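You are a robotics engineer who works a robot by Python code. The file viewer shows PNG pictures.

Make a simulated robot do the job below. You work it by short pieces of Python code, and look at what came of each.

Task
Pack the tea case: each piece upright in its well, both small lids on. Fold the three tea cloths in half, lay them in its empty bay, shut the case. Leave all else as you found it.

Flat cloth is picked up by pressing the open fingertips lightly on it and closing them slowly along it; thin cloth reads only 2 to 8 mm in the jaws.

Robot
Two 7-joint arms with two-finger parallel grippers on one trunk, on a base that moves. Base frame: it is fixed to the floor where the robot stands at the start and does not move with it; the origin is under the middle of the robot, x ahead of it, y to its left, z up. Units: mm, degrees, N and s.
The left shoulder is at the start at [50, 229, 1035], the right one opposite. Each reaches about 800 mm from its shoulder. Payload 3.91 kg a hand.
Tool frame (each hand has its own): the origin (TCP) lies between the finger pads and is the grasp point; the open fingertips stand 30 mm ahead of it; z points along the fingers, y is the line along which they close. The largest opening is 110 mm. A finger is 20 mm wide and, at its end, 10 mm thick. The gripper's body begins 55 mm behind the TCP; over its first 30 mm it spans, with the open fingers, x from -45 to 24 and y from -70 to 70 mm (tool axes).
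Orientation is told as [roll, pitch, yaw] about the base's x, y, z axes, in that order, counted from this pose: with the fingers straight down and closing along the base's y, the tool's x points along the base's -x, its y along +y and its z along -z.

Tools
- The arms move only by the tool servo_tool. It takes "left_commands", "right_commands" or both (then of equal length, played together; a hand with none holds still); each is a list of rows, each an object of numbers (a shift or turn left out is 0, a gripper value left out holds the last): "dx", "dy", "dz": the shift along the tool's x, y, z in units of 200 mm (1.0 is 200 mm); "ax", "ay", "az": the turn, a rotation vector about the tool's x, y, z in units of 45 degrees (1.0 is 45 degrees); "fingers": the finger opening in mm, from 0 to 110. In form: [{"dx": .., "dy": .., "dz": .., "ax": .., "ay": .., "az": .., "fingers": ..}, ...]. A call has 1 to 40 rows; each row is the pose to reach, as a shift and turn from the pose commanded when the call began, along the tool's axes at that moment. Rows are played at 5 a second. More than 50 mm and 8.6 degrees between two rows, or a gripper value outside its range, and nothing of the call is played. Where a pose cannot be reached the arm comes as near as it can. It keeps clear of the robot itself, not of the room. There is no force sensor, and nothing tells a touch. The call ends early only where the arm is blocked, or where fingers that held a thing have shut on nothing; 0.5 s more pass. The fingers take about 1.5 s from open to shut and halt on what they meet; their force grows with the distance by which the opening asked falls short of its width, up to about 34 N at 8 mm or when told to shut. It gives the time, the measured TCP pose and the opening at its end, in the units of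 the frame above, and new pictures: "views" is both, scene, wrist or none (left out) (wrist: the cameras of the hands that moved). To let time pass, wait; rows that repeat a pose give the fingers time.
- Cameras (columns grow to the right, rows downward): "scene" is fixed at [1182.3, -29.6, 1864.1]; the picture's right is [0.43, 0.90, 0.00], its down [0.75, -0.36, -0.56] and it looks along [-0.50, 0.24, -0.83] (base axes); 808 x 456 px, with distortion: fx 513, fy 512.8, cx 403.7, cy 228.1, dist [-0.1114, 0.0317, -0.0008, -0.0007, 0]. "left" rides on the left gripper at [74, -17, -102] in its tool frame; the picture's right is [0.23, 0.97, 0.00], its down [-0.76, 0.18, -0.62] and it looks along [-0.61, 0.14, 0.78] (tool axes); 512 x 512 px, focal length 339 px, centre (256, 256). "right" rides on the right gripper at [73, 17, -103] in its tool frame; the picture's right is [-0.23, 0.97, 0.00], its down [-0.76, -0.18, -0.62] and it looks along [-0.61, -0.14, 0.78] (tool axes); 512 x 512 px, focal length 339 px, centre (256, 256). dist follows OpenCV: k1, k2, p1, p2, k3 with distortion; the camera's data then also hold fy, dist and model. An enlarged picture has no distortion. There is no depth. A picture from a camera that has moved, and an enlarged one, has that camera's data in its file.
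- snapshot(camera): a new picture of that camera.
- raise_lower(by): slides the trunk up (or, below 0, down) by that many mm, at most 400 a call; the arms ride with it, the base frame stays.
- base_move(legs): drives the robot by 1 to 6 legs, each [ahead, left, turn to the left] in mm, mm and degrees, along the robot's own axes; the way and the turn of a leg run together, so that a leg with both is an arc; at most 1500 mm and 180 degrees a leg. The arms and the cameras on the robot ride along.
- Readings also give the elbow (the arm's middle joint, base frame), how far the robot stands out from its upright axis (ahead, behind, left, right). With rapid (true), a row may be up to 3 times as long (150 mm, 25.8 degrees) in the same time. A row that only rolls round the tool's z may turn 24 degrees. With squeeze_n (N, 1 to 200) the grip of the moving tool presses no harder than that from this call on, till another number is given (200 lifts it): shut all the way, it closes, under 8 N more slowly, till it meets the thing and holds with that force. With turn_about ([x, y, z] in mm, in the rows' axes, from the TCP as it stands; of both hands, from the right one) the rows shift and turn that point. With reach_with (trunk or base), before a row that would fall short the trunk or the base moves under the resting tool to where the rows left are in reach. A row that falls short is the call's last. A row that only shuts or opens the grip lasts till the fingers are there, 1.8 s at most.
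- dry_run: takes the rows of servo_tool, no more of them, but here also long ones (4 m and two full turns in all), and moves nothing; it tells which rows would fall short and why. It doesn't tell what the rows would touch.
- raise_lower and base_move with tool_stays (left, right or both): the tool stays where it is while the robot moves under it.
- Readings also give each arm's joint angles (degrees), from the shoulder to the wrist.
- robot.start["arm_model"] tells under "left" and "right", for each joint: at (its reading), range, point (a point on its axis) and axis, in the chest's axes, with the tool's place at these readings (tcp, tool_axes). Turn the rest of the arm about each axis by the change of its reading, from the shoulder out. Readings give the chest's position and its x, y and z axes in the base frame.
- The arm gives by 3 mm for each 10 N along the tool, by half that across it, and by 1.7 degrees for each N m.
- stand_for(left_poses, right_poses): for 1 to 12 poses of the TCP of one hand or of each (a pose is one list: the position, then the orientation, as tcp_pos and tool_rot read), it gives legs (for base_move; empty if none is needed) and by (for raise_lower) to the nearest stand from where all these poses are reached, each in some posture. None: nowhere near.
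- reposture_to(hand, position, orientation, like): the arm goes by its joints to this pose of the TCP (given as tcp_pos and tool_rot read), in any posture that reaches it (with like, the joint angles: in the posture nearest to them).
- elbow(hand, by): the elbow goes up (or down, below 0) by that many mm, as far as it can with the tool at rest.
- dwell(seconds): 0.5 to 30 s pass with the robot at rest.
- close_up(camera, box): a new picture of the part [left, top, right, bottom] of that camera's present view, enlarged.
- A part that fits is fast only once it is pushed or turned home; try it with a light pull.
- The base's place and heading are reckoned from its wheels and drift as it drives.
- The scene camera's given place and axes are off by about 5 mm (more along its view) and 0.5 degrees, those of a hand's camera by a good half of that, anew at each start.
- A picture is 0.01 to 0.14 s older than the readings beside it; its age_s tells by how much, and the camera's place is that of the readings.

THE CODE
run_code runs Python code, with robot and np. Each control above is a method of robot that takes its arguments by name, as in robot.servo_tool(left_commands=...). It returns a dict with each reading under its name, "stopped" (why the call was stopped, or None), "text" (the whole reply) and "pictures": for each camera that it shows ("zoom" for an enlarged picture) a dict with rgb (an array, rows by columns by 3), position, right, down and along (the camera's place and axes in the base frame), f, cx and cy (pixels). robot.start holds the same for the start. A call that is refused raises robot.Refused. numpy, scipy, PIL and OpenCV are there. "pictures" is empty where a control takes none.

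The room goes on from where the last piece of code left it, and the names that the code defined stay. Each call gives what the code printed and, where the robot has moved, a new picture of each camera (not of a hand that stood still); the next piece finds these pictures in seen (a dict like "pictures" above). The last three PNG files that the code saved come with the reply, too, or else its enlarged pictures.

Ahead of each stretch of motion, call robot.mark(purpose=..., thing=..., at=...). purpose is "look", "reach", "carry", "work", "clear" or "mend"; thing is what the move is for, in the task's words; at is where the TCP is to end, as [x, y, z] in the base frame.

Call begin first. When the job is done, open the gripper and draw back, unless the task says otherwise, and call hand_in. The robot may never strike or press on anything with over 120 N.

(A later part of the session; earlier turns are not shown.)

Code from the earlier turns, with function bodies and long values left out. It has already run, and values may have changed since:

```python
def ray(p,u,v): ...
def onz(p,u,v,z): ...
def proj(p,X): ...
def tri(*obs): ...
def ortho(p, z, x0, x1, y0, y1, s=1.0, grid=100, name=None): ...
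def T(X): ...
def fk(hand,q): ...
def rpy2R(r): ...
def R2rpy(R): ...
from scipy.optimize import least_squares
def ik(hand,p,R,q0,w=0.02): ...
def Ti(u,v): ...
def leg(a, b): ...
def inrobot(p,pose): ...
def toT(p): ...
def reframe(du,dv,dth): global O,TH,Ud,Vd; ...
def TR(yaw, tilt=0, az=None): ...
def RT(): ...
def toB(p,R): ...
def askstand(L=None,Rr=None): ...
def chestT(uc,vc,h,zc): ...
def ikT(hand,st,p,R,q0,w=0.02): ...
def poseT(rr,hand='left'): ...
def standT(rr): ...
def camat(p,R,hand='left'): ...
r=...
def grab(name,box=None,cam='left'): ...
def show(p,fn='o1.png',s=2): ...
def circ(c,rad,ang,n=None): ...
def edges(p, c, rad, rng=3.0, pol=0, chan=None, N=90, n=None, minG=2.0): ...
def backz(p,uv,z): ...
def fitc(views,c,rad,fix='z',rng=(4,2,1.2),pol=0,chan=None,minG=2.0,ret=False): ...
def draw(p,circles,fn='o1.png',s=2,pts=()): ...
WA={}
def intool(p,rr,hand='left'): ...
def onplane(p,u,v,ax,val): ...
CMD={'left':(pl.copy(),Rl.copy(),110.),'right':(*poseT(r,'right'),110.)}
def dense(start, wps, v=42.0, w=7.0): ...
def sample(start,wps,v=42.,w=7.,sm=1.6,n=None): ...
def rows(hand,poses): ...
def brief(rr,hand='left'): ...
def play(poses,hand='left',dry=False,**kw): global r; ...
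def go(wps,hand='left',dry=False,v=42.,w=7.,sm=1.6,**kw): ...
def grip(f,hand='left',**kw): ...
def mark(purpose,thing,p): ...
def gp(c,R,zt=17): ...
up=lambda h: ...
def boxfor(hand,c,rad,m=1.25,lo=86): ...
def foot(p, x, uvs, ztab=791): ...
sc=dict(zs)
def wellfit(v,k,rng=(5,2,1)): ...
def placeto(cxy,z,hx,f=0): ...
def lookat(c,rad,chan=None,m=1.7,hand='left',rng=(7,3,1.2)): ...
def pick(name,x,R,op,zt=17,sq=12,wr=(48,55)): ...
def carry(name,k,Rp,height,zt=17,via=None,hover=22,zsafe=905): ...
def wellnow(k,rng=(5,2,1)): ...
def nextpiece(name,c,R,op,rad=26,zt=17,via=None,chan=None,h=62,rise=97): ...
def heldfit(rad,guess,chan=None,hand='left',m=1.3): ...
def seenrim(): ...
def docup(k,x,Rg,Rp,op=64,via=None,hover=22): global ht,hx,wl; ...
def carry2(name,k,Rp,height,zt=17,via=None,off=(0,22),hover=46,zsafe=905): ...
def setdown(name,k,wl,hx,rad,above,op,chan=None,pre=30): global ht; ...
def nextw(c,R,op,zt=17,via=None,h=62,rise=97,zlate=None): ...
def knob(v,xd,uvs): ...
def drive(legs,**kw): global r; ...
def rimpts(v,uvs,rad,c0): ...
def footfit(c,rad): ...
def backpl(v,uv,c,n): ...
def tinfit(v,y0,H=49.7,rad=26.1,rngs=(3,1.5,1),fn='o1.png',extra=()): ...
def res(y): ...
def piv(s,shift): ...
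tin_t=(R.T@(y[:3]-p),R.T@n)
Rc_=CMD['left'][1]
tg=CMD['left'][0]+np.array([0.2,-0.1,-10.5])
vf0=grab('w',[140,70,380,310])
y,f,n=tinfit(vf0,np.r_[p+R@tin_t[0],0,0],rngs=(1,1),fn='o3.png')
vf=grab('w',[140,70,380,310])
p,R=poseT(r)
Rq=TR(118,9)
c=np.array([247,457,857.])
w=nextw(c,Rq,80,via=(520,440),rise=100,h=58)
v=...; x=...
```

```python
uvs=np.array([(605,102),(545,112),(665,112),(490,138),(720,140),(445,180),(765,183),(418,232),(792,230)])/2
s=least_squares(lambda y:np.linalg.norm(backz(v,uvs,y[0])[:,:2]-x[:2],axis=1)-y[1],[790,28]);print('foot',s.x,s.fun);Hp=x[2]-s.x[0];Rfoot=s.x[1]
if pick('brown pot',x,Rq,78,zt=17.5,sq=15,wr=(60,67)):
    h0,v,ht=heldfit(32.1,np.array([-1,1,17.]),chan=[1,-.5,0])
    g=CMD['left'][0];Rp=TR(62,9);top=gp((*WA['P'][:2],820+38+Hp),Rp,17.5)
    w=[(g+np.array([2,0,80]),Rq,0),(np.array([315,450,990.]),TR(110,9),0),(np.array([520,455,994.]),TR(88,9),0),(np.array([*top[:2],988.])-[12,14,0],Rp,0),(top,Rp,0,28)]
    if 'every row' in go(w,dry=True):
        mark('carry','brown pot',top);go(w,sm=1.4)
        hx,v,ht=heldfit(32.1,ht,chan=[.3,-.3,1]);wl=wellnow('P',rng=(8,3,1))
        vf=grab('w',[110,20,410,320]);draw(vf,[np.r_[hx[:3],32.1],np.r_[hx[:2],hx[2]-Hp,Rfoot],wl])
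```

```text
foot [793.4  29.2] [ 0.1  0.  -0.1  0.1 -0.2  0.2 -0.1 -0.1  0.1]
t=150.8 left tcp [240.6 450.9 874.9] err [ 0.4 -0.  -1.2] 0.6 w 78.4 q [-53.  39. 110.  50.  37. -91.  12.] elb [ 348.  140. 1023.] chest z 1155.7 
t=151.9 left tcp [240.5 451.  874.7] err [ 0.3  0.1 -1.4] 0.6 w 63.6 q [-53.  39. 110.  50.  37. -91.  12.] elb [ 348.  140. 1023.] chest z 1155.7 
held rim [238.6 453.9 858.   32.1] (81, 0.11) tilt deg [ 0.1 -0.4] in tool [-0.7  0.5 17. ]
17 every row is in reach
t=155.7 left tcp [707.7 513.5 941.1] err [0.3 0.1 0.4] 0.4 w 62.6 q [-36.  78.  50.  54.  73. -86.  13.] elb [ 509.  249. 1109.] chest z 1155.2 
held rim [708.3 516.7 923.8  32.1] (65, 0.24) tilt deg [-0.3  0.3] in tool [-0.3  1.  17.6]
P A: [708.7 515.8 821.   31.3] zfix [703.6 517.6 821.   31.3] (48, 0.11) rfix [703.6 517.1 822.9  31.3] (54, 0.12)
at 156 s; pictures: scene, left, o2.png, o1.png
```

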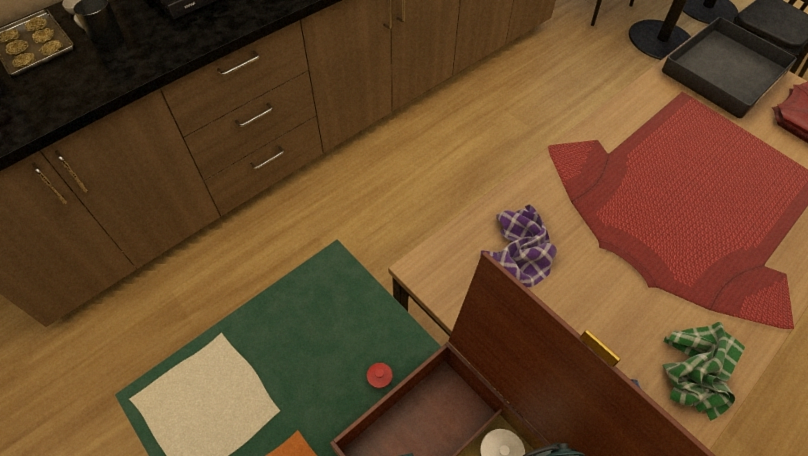

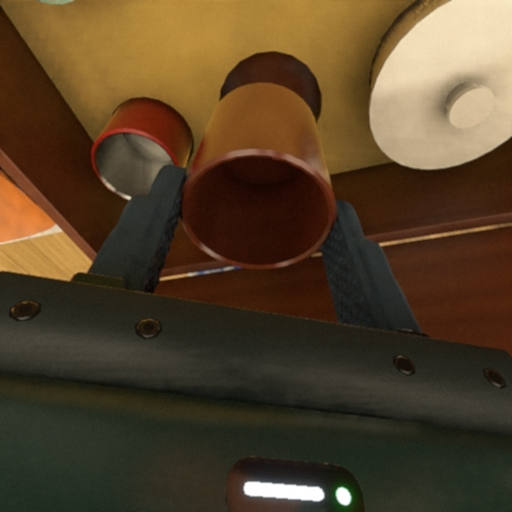

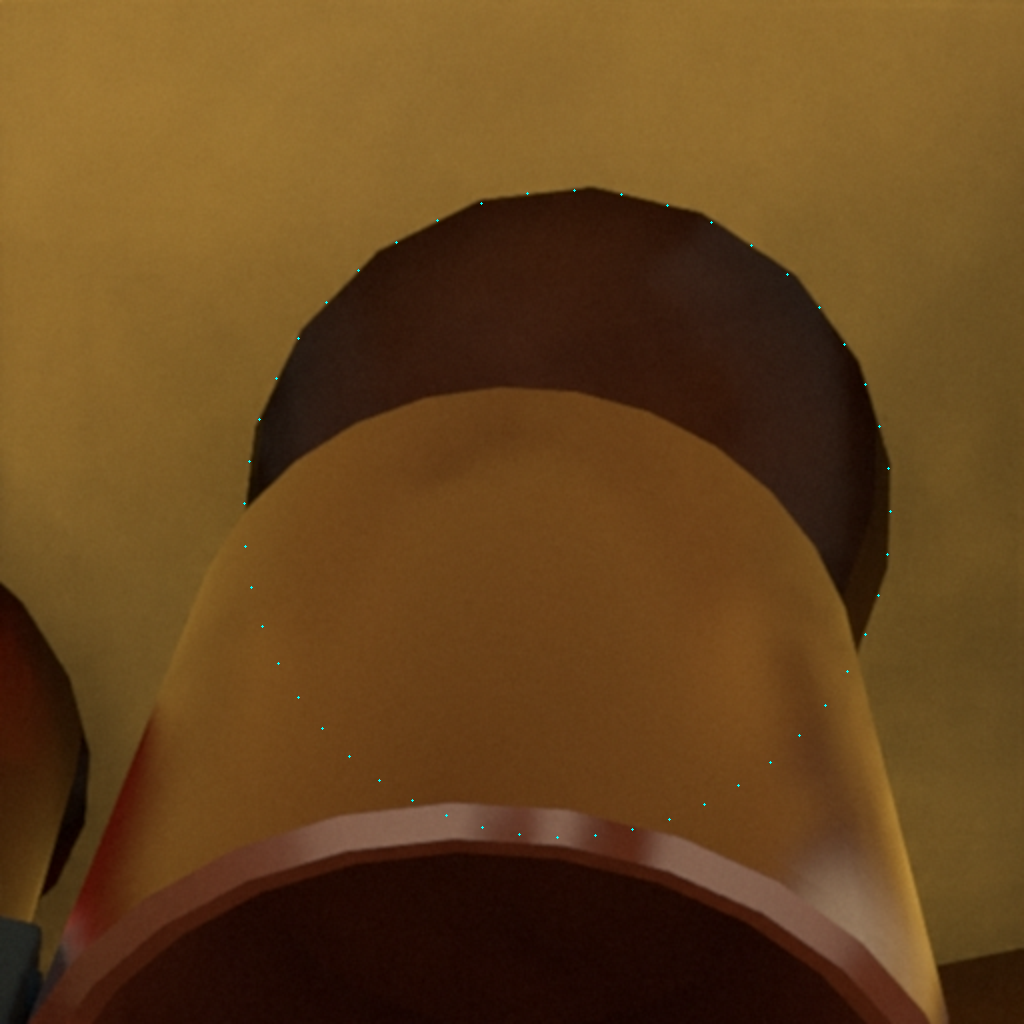

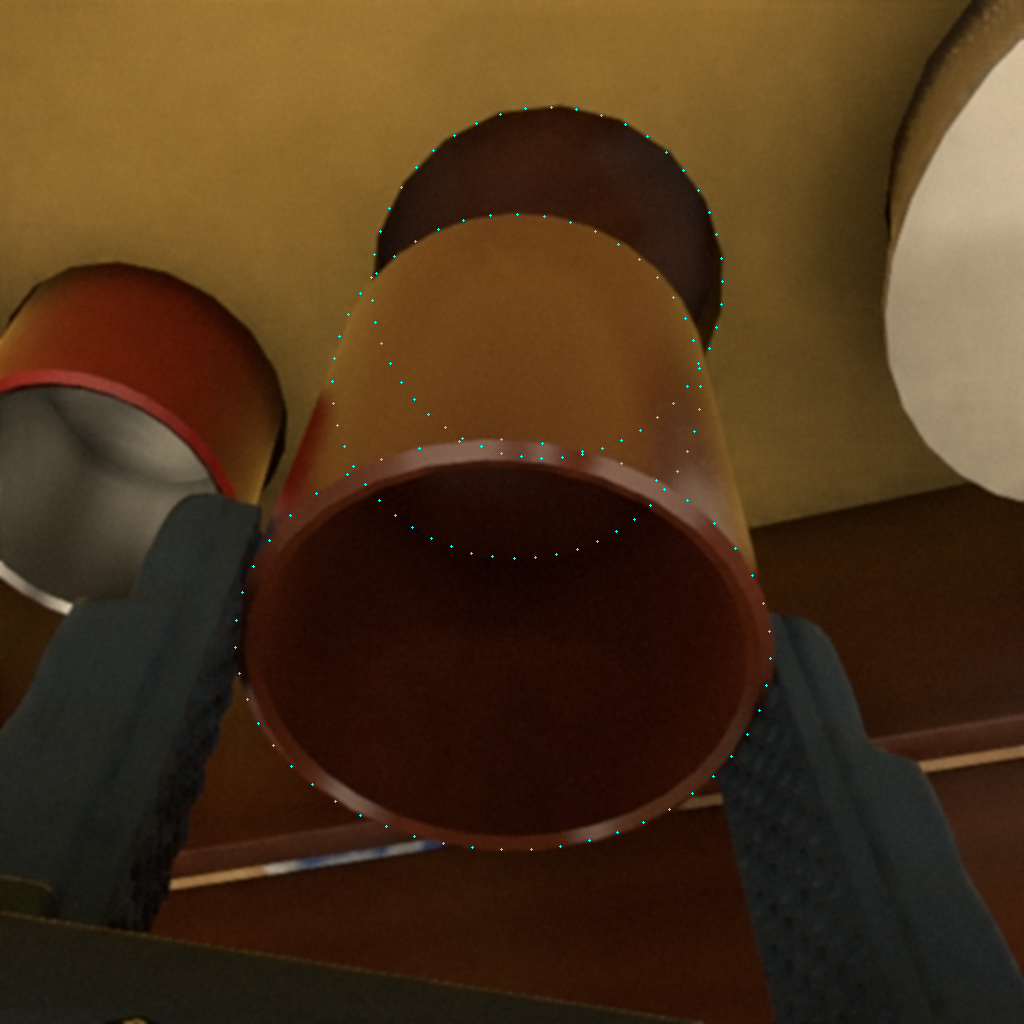

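```python
p,R=poseT(r);xf=np.r_[hx[:2]+[-.2,.2],hx[2]-Hp,Rfoot];ft=R.T@(xf[:3]-p)
tg=placeto((703.7,517.9),821+4,xf);mark('carry','brown pot',tg)
go([(tg,Rp,0,18)],sm=1.2)
p,R=poseT(r);xf2=np.r_[p+R@ft,Rfoot]
vf=grab('w',boxfor('left',wl[:3],31,1.5))
w2,i=fitc([vf],(703.7,517.9,821),31.6,fix='zr',pol=1,chan=[0,1,-.5],rng=(2,1),minG=6);print(xf2,w2,i)
draw(vf,[xf2,w2])
```

```text
t=157.0 left tcp [703.9 514.5 907.6] err [0.9 0.2 0.2] 0.4 w 62.6 q [-35.  77.  43.  53.  75. -80.  13.] elb [ 508.  248. 1102.] chest z 1155.2 
[704.3 518.  824.8  29.2] [704.1 517.7 821.   31.6] (45, 0.1)
at 157 s; pictures: scene, left, o1.png
```

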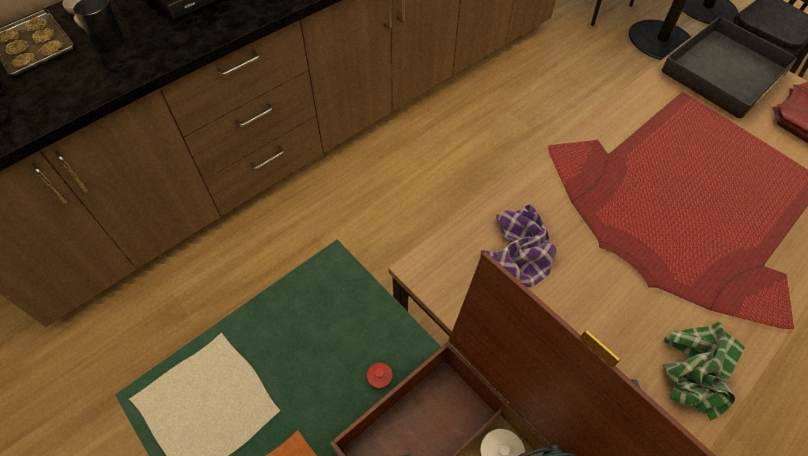

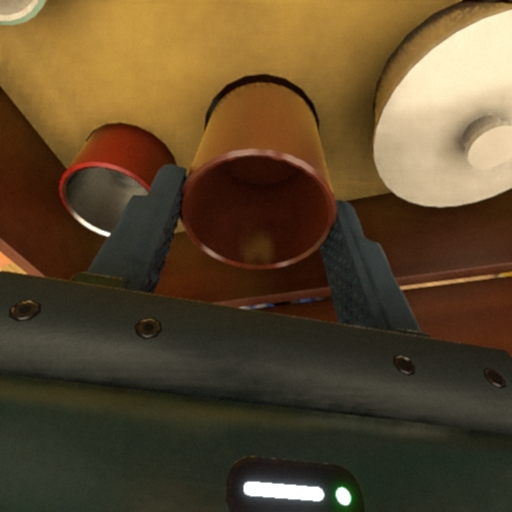

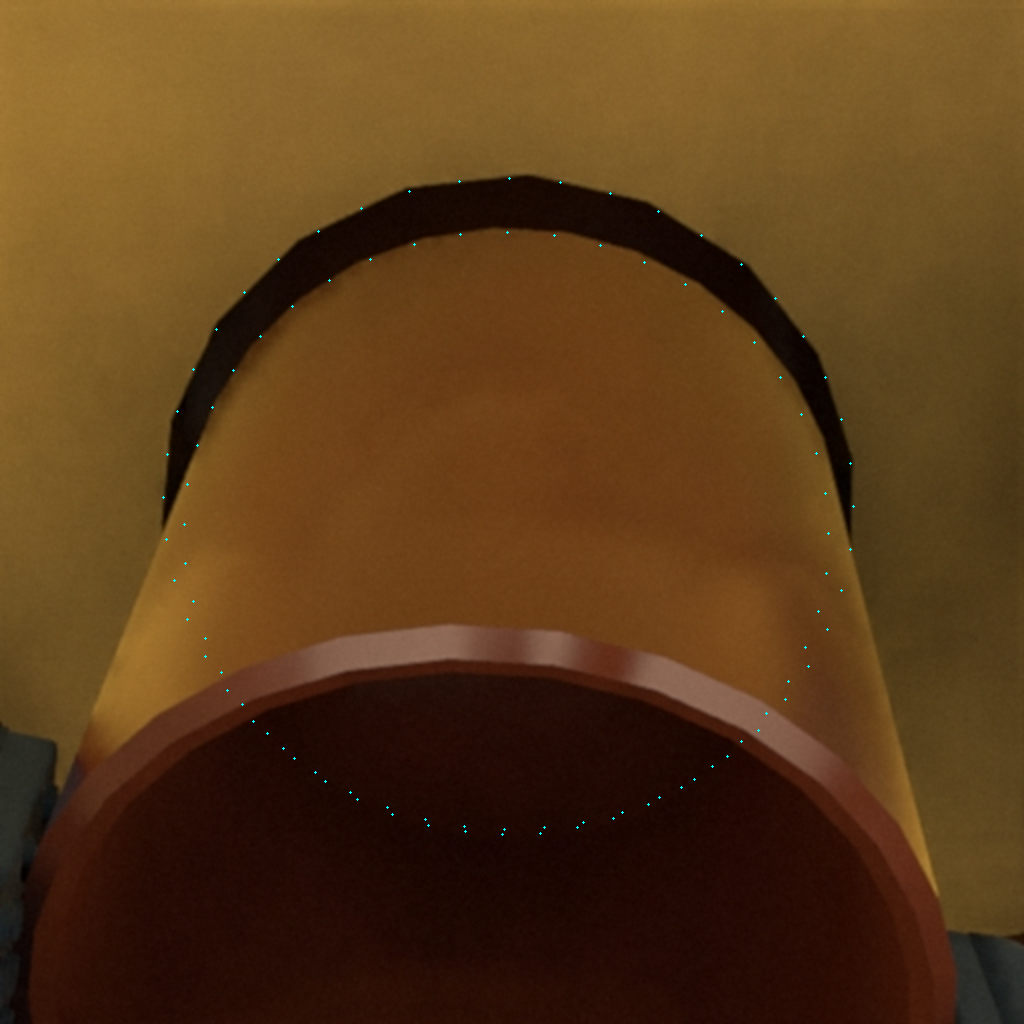

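```python
tg=CMD['left'][0]+np.array([0.3,0,-17.]);mark('carry','brown pot',tg)
go([(tg,Rp,0,9)],sm=1.0)
ht0=ht.copy();h2,v,ht=heldfit(32.1,ht,chan=[.3,-.3,1]);p,R=poseT(r)
if p[2]-tg[2]<3.5 and np.linalg.norm(ht-ht0)<2.5:
    mark('clear','brown pot',tg+up(80));grip(72);h3,v,_=heldfit(32.1,ht,chan=[.3,-.3,1])
vf=grab('w',[110,20,410,320]);draw(vf,[np.r_[h2[:3],32.1]])
zl=robot.close_up(camera='scene',box=[357,353,402,398])['pictures']['zoom'];show(zl,'o2.png',1.5)
```

```text
t=157.8 left tcp [704.3 514.2 890.5] err [ 0.9 -0.2  0.1] 0.5 w 62.6 q [-34.  77.  38.  52.  77. -77.  13.] elb [ 509.  248. 1100.] chest z 1155.2 
held rim [704.5 517.8 872.7  32.1] (67, 0.16) tilt deg [ 0.8 -0.2] in tool [-0.4  1.5 18.1]
t=158.4 left tcp [704.3 514.2 890.6] err [ 1.  -0.2  0.2] 0.5 w 72.7 q [-34.  77.  38.  52.  77. -77.  13.] elb [ 509.  248. 1100.] chest z 1155.2 
held rim [703.5 517.8 871.9  32.1] (74, 0.16) tilt deg [ 0.3 -0.7] in tool [ 0.3  2.5 18.9]
at 158 s; pictures: scene, left, o1.png, o2.png
```

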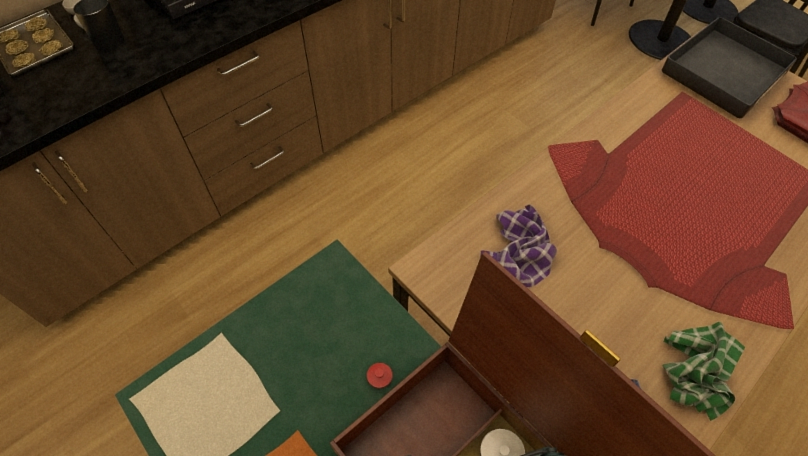

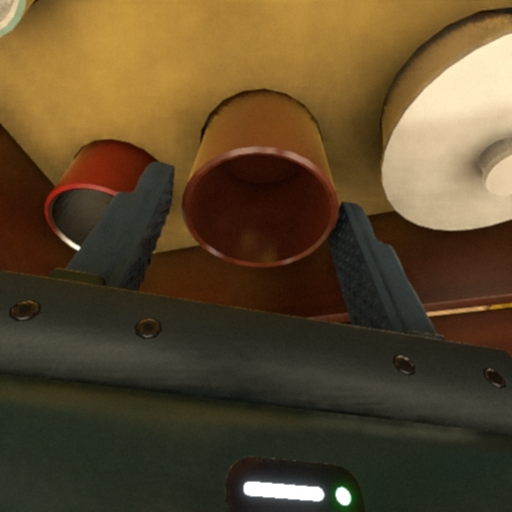

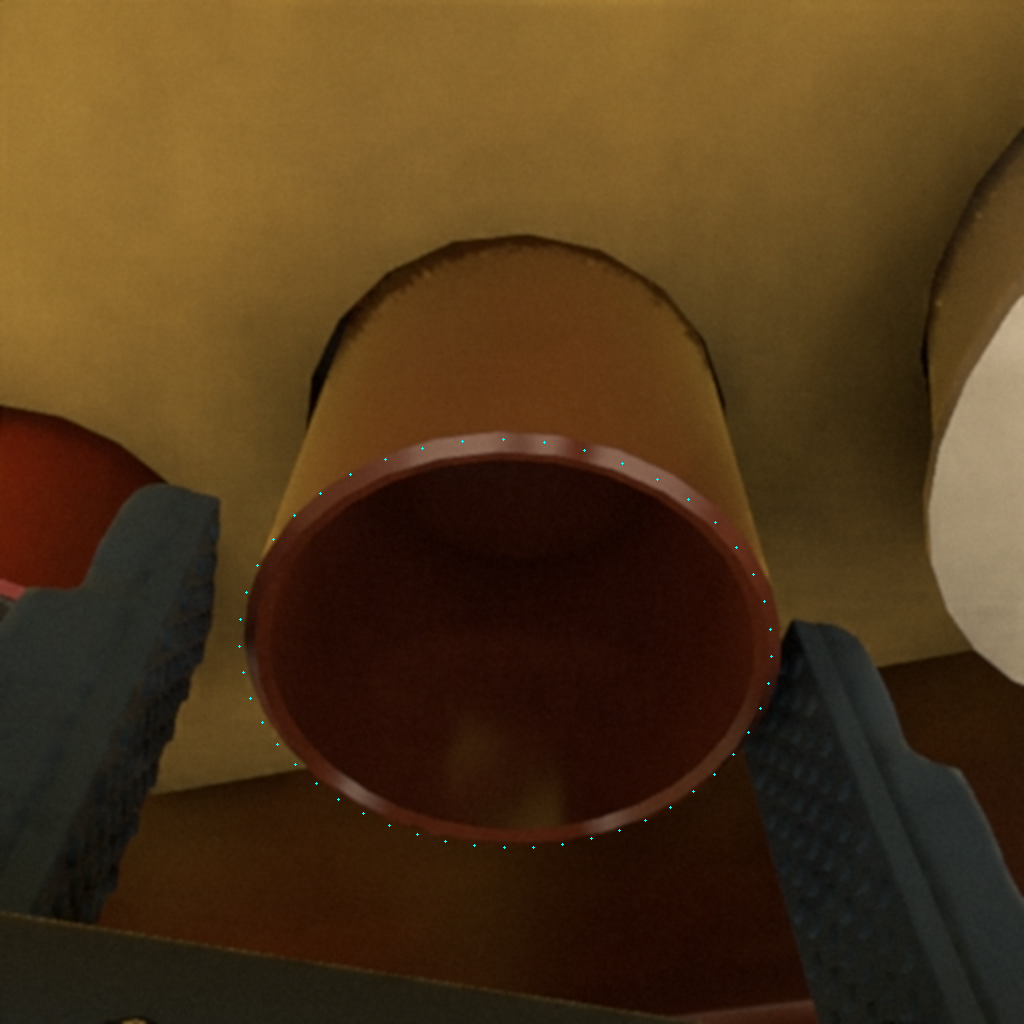

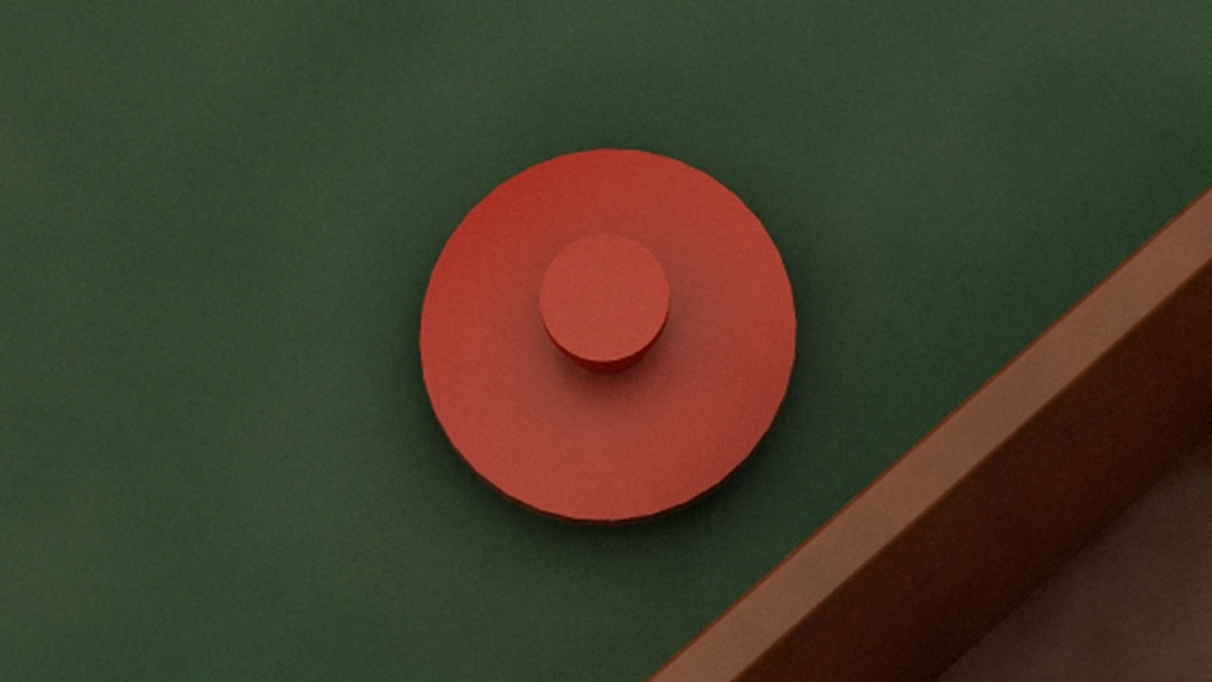

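```python
Rr=TR(52,13);c=np.array([329,450,803.]);p0,Rp,f_=CMD['left'];hv=gp(c,Rr,38.5)+np.array([-4,-5,42])
w=[(p0+up(45),Rp,72,32),(p0+np.array([-35,-15,66]),Rp,66),(np.array([345,445,950.]),Rr,34),(hv+up(45),Rr,34),(hv,Rr,34,30)]
if 'every row' in go(w,dry=True):
    mark('reach','red lid',hv);go(w,sm=1.3)
    VR=grab('w',boxfor('left',c,26,1.7))
    xd,i=fitc([VR],c,26.1,fix='zr',pol=-1,chan=[1,0,0],rng=(7,3,1.2));xd,i=fitc([VR],xd[:3],26.1,fix='r',pol=-1,chan=[1,0,0],rng=(2,1.2));print(xd,i)
    draw(VR,[xd])
print('scene',fitc([dict(zl,position=sc['position'],right=sc['right'],down=sc['down'],along=sc['along'])],(335,462,803),26.1,fix='z',pol=-1,chan=[1,0,0],rng=(4,2,1.2)))
```

```text
15 every row is in reach
t=161.6 left tcp [320.8 438.2 880.7] err [ 1.2  0.1 -1.8] 0.3 w 35.6 q [-54.  32. 102.  66.  57. -93. -41.] elb [ 331.  111. 1010.] chest z 1155.4 
[330.3 448.8 806.   26.1] (89, 0.06)
scene (array([334.4, 461.6, 803. ,  26.7]), (90, 0.04))
at 162 s; pictures: scene, left, o1.png
```

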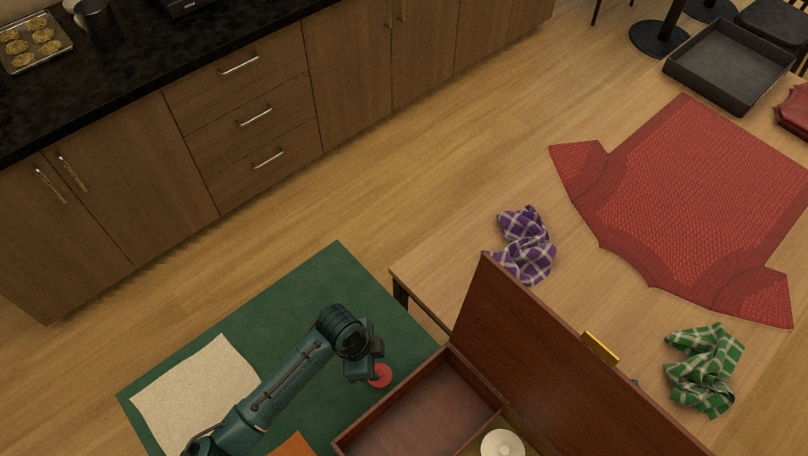

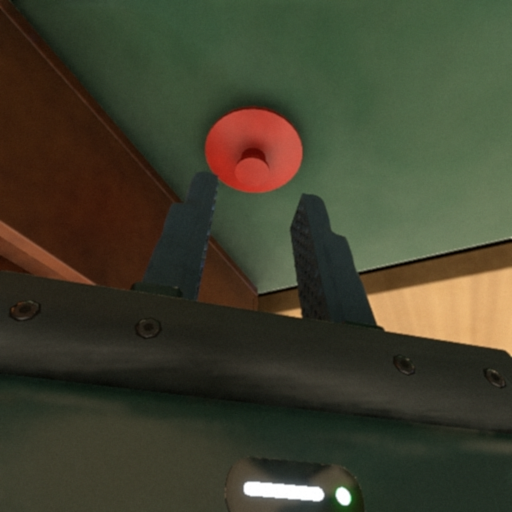

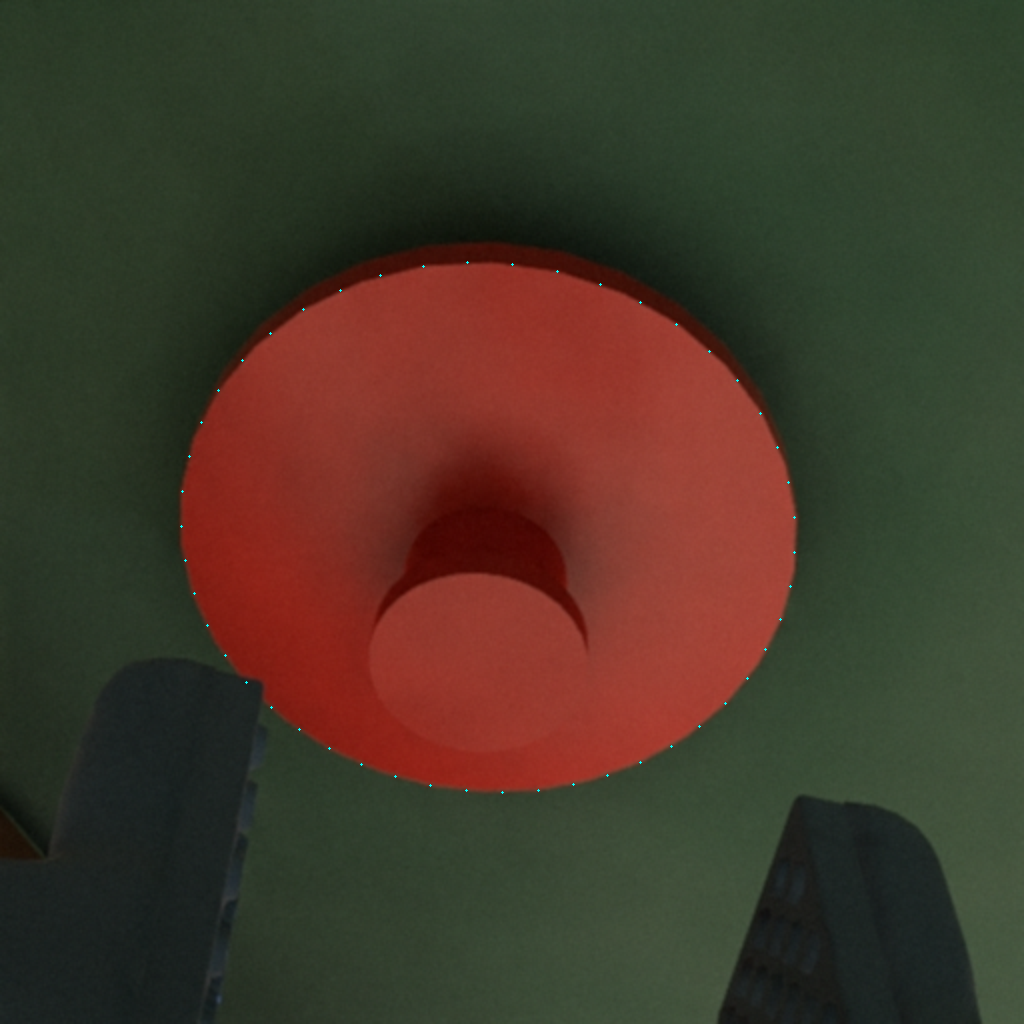

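```python
RL=26.45
xd,i=fitc([VR],xd[:3],RL,fix='r',pol=-1,chan=[1,0,0],rng=(2,1.2));print(xd,i)
kz=knob(VR,xd,[(370,655),(589,660),(478,573),(480,752),(400,600),(560,605),(405,725),(560,722)])
print('stem',knob(VR,xd,[(405,570),(566,575),(440,520),(535,522),(485,507)]))
gpt=np.r_[xd[:2],kz[0]-3]
zt=30-(gpt[2]-(xd[2]+8.3))/np.cos(np.radians(13));print(gpt,zt)
g=gp(gpt,Rr,zt)-0.8*Rr[:,1]-[.8,0,-1.3];mark('reach','red lid',g)
go([(g+up(16),Rr,32,24),(g,Rr,32,14)],sm=1.1)
p,R=poseT(r);h0,v,ht=heldfit(RL,R.T@(xd[:3]-p),chan=[1,0,0],m=1.5);draw(v,[np.r_[h0[:3],RL]])
```

```text
[331.  450.1 803.9  26.4] (89, 0.06)
knob z,r [818.9   9. ] [-0.1  0.3  0.   0.1 -0.2  0.1 -0.1 -0.1]
knob z,r [806.9   6.9] [-0.   0.  -0.2  0.1  0. ]
stem [806.9   6.9]
[331.  450.1 815.9] 26.199612129685306
t=162.8 left tcp [328.5 445.1 841.3] err [ 1.2  0.1 -1.5] 0.3 w 32.5 q [-50.  33.  98.  62.  55. -88. -43.] elb [343. 115. 998.] chest z 1155.4 
held rim [331.6 450.3 803.9  26.4] (76, 0.08) tilt deg [-0.5 -0.1] in tool [ 2.7  0.7 37.8]
at 163 s; pictures: scene, left, o1.png
```

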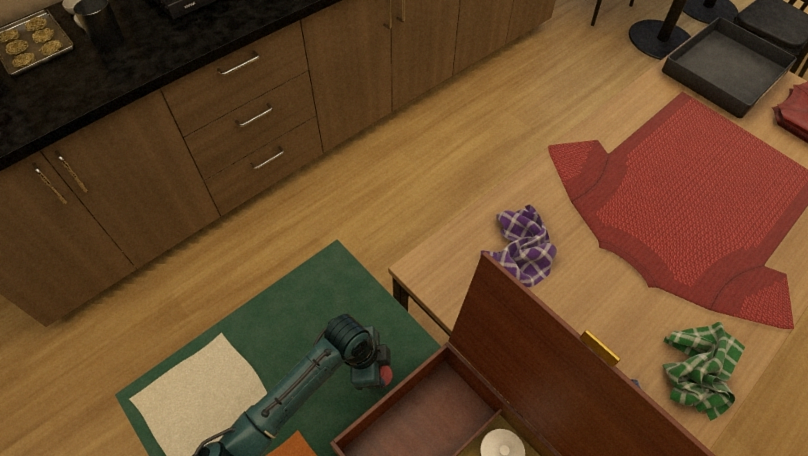

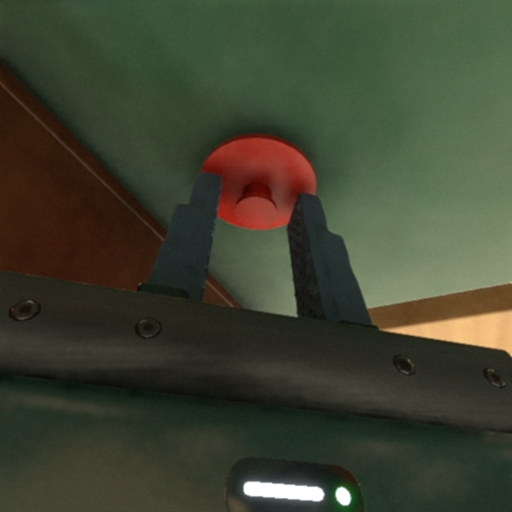

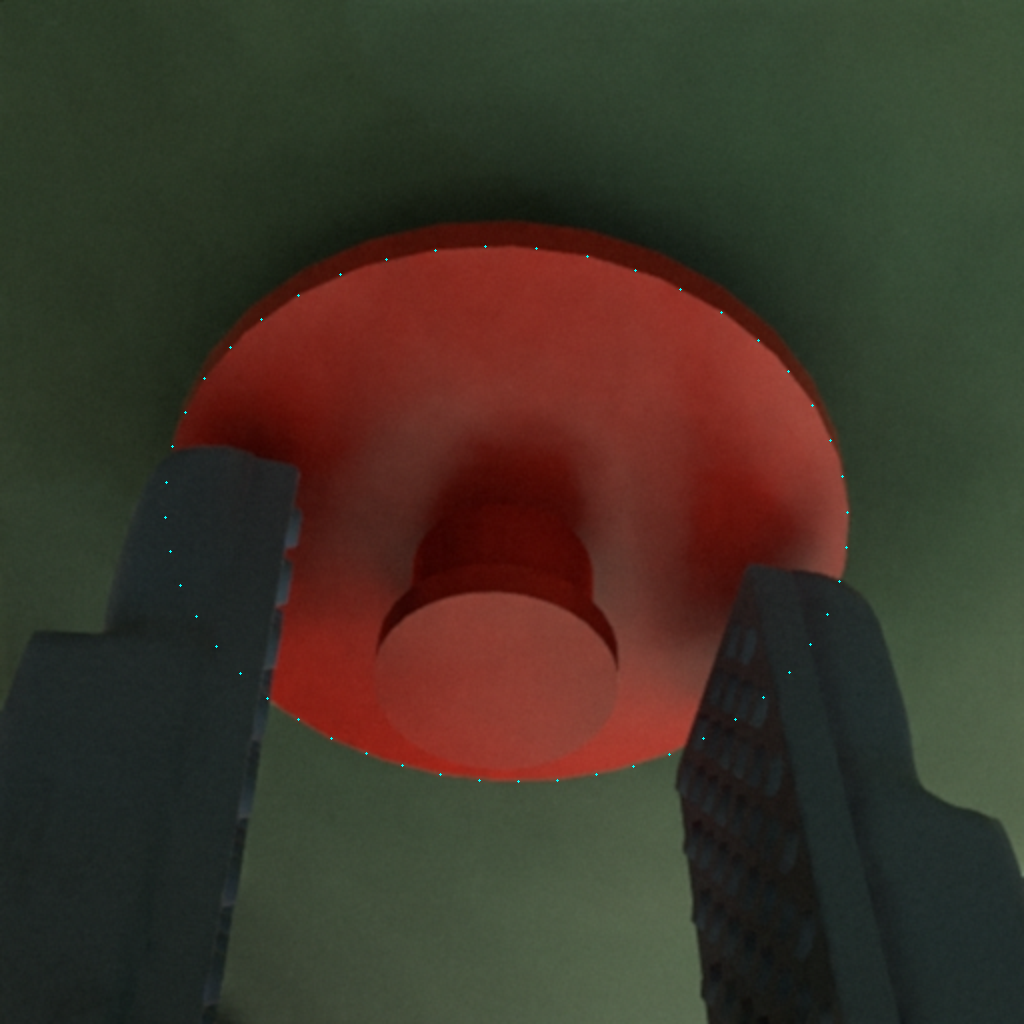

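```python
grip(0,squeeze_n=20)
h0,v,ht=heldfit(RL,ht,chan=[1,0,0],m=1.5);lt=ht.copy()
g=CMD['left'][0];Rp=TR(52,13);top=np.array([789,521,858+3+34])-Rp@ht
w=[(g+np.array([0,0,98]),Rr,0),(np.array([365,448,958.]),Rr,0),(np.array([*top[:2],958.])-[15,10,0],Rp,0),(top,Rp,0,28)]
if 12<r['left_gripper_width']<20 and 'every row' in go(w,dry=True):
    mark('carry','red lid',top);go(w,sm=1.4)
    VL=grab('w',[160,60,360,260]);p,R=poseT(r);xl=np.r_[p+R@lt,RL]
    xt,i=fitc([VL],(786,519,858),26.1,fix='zr',pol=-1,chan=[0,0,1],rng=(5,2.5,1.2));print(xl,xt,i)
    draw(VL,[xl,xt])
```

```text
t=164.0 left tcp [328.5 445.  841.3] err [ 1.2 -0.  -1.5] 0.3 w 14.6 q [-50.  33.  98.  62.  55. -88. -43.] elb [343. 115. 998.] chest z 1155.4 
held rim [331.4 450.3 804.1  26.4] (75, 0.07) tilt deg [-0.4 -0.1] in tool [ 2.6  1.  37.6]
16 every row is in reach
t=168.0 left tcp [787.1 515.7 932.4] err [ 1.  -0.   0.2] 0.2 w 14.6 q [-44.  98.  20.  46. 110. -64.   6.] elb [ 573.  254. 1178.] chest z 1155.8 
[790.  521.1 895.3  26.4] [783.6 520.1 858.   26.1] (54, 0.4)
at 168 s; pictures: scene, left, o1.png
```

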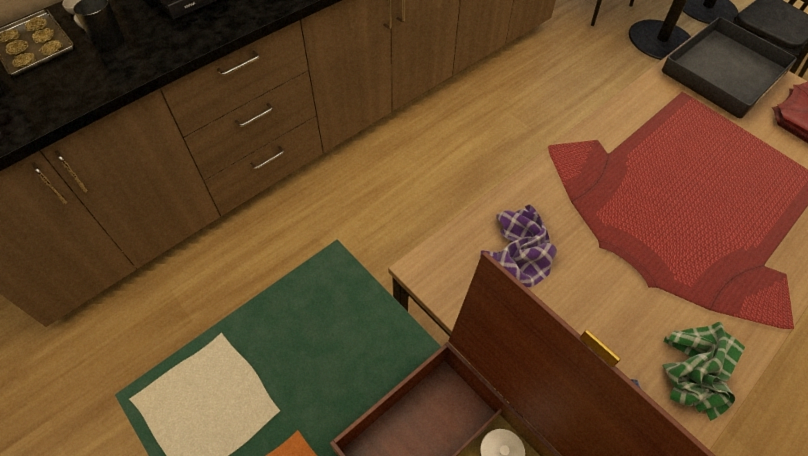

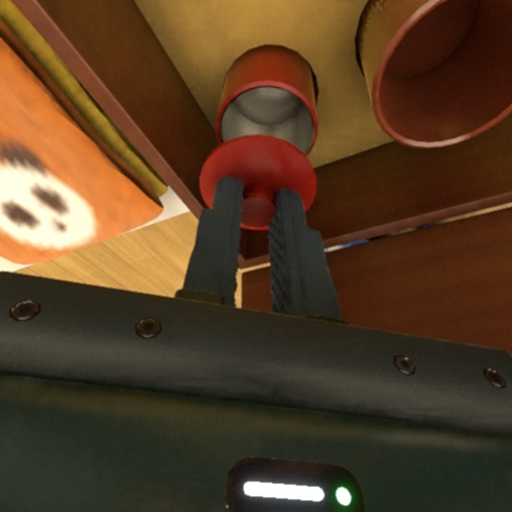

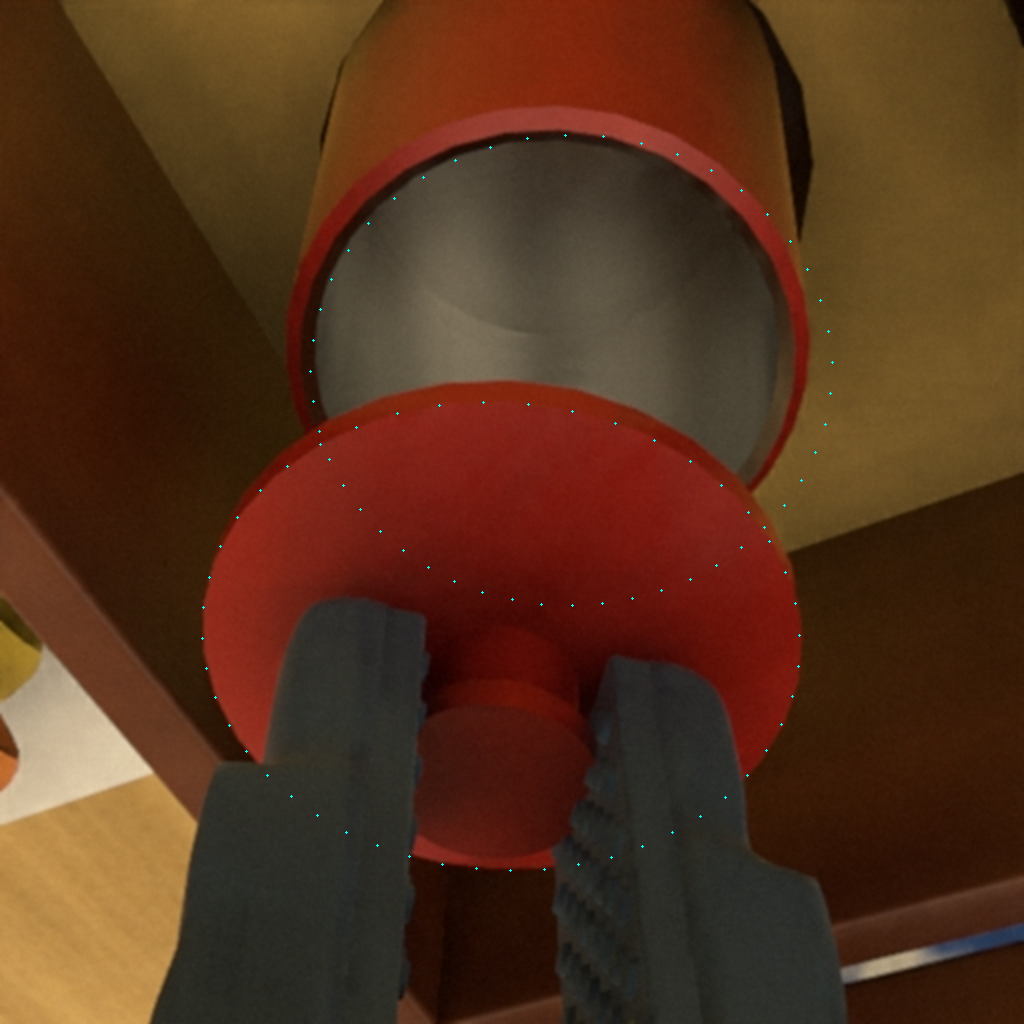

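```python
xt,e=rimpts(VL,[(550,106),(470,119),(640,121),(400,152),(710,158),(340,203),(770,222),(300,272),(800,282),(287,345),(809,345),(295,400),(795,425),(770,470)],26.1,[785,516,858]);print(xt,e)
def tinrim(v,c,fix='r'):
    dirn=(v['position'][:2]-c[:2]);dirn/=np.linalg.norm(dirn)
    def sel(E,lo,hi):
        if not len(E):return E
        a=(backz(v,E,c[2])[:,:2]-c[:2])@dirn/26.1;return E[(a>lo)&(a<hi)]
    E=np.r_[sel(edges(v,c,26.1,1.3,-1,[0,0,1],N=180,minG=8),.6,2),sel(edges(v,c,26.1,1.3,-1,[1,-1.3,0],N=180,minG=15),-.3,.45)]
    if fix=='r': s=least_squares(lambda y:np.linalg.norm(backz(v,E,y[2])[:,:2]-y[:2],axis=1)-26.1,c,loss='cauchy',f_scale=.15);o=s.x
    else: s=least_squares(lambda y:np.linalg.norm(backz(v,E,c[2])[:,:2]-y,axis=1)-26.1,c[:2],loss='cauchy',f_scale=.15);o=np.r_[s.x,c[2]]
    print('tin rim',o,len(E),np.median(np.abs(s.fun)).round(2));return o
xt=tinrim(VL,xt)
tg=placeto(xt[:2],xt[2]+14.5,xl);mark('carry','red lid',tg)
go([(tg,Rp,0,16)],sm=1.2)
VL=grab('w',[170,80,350,260]);p,R=poseT(r);xl=np.r_[p+R@lt,RL];print(xl)
xt2=tinrim(VL,xt,'z');draw(VL,[xl,np.r_[xt2,26.1]])
```

```text
[785.1 517.7 856.2] 0.21441218493779246
tin rim [785.  517.4 856.7] 89 0.04
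t=168.8 left tcp [781.3 512.2 907.9] err [ 0.1  0.2 -0.3] 0.2 w 14.6 q [-46.  96.  20.  47. 111. -60.   6.] elb [ 570.  254. 1170.] chest z 1155.8 
[784.2 517.6 870.8  26.4]
tin rim [785.3 517.7 856.7] 79 0.07
at 169 s; pictures: scene, left, o1.png
```

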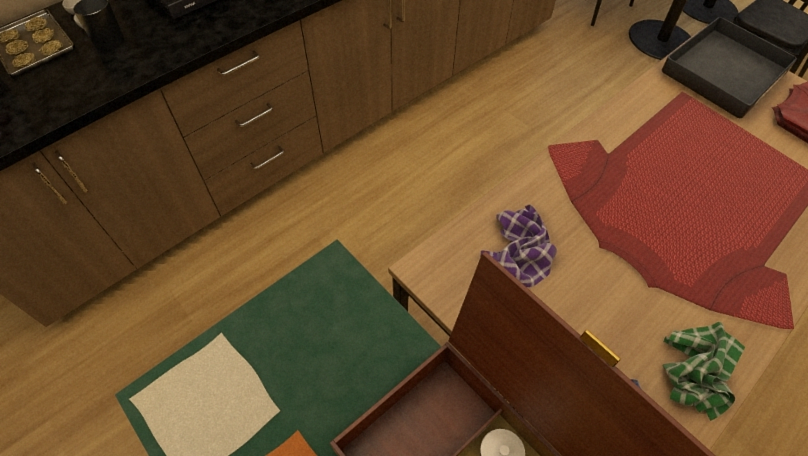

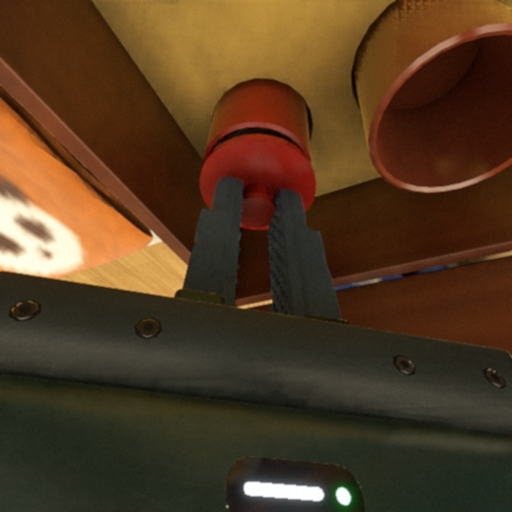

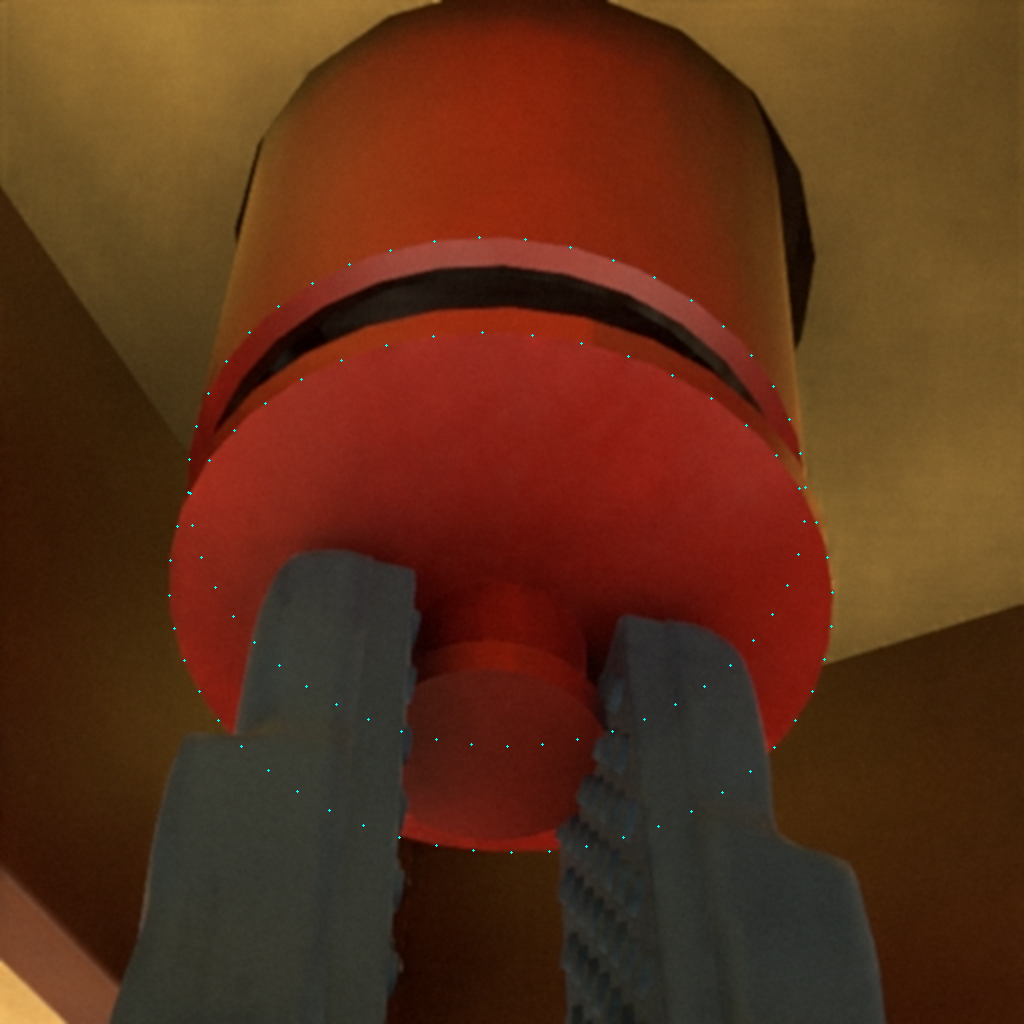

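```python
c0=CMD['left'][0];tg=c0+np.array([0.8,0.0,-13.]);mark('work','red lid',tg)
go([(c0+np.array([0.8,0,-1.5]),Rp,0,6),(tg,Rp,0,7)],sm=1.0)
VL=grab('w',[170,80,350,260]);p,R=poseT(r);xl=np.r_[p+R@lt,RL];print(xl)
draw(VL,[xl])
```

```text
t=169.7 left tcp [782.5 511.7 899.8] err [ 0.5 -0.3  4.6] 0.4 w 14.6 q [-52.  98.  20.  46. 115. -58.   5.] elb [ 577.  254. 1172.] chest z 1156.4 
[785.5 517.2 862.7  26.4]
at 170 s; pictures: scene, left, o1.png
```

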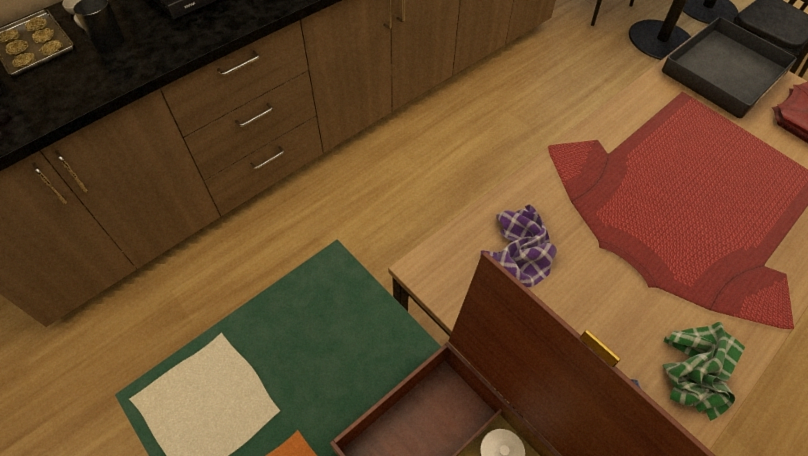

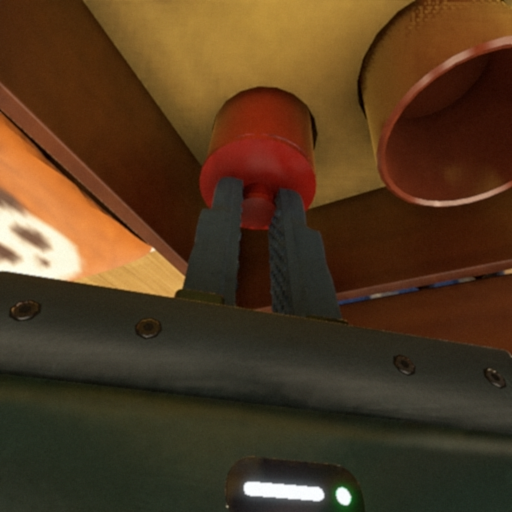

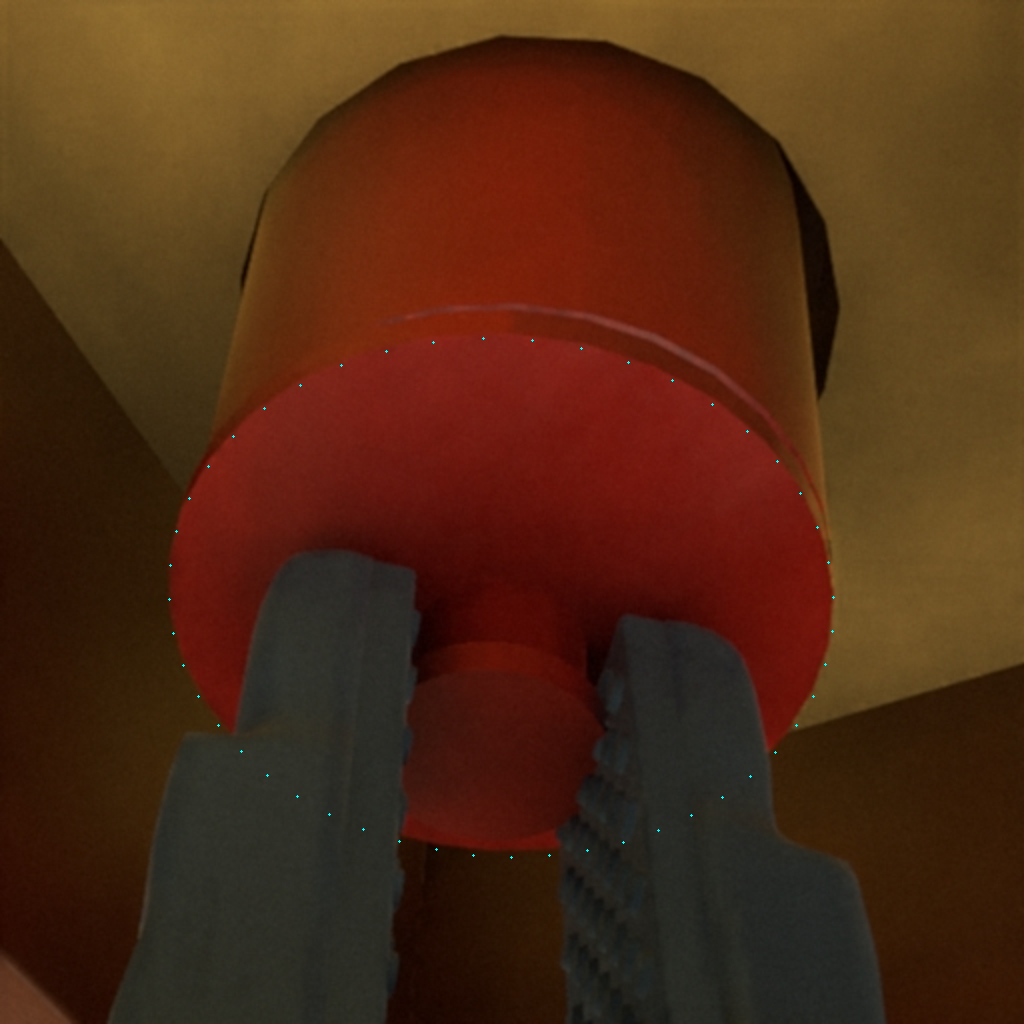

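```python
c0=CMD['left'][0];mark('work','red lid',c0+up(8))
play([(c0-up(3.5),Rp,0),(c0-up(4),Rp,0),(c0+up(2),Rp,0),(c0+up(8.2),Rp,0)])
VL=grab('w',[170,80,350,260]);show(VL)
```

```text
t=170.9 left tcp [782.9 511.6 903.9] err [ 0.9 -0.4  0.5] 0.2 w 14.6 q [-49.  97.  20.  47. 113. -59.   6.] elb [ 574.  254. 1172.] chest z 1156.0
at 171 s; pictures: scene, left, o1.png
```

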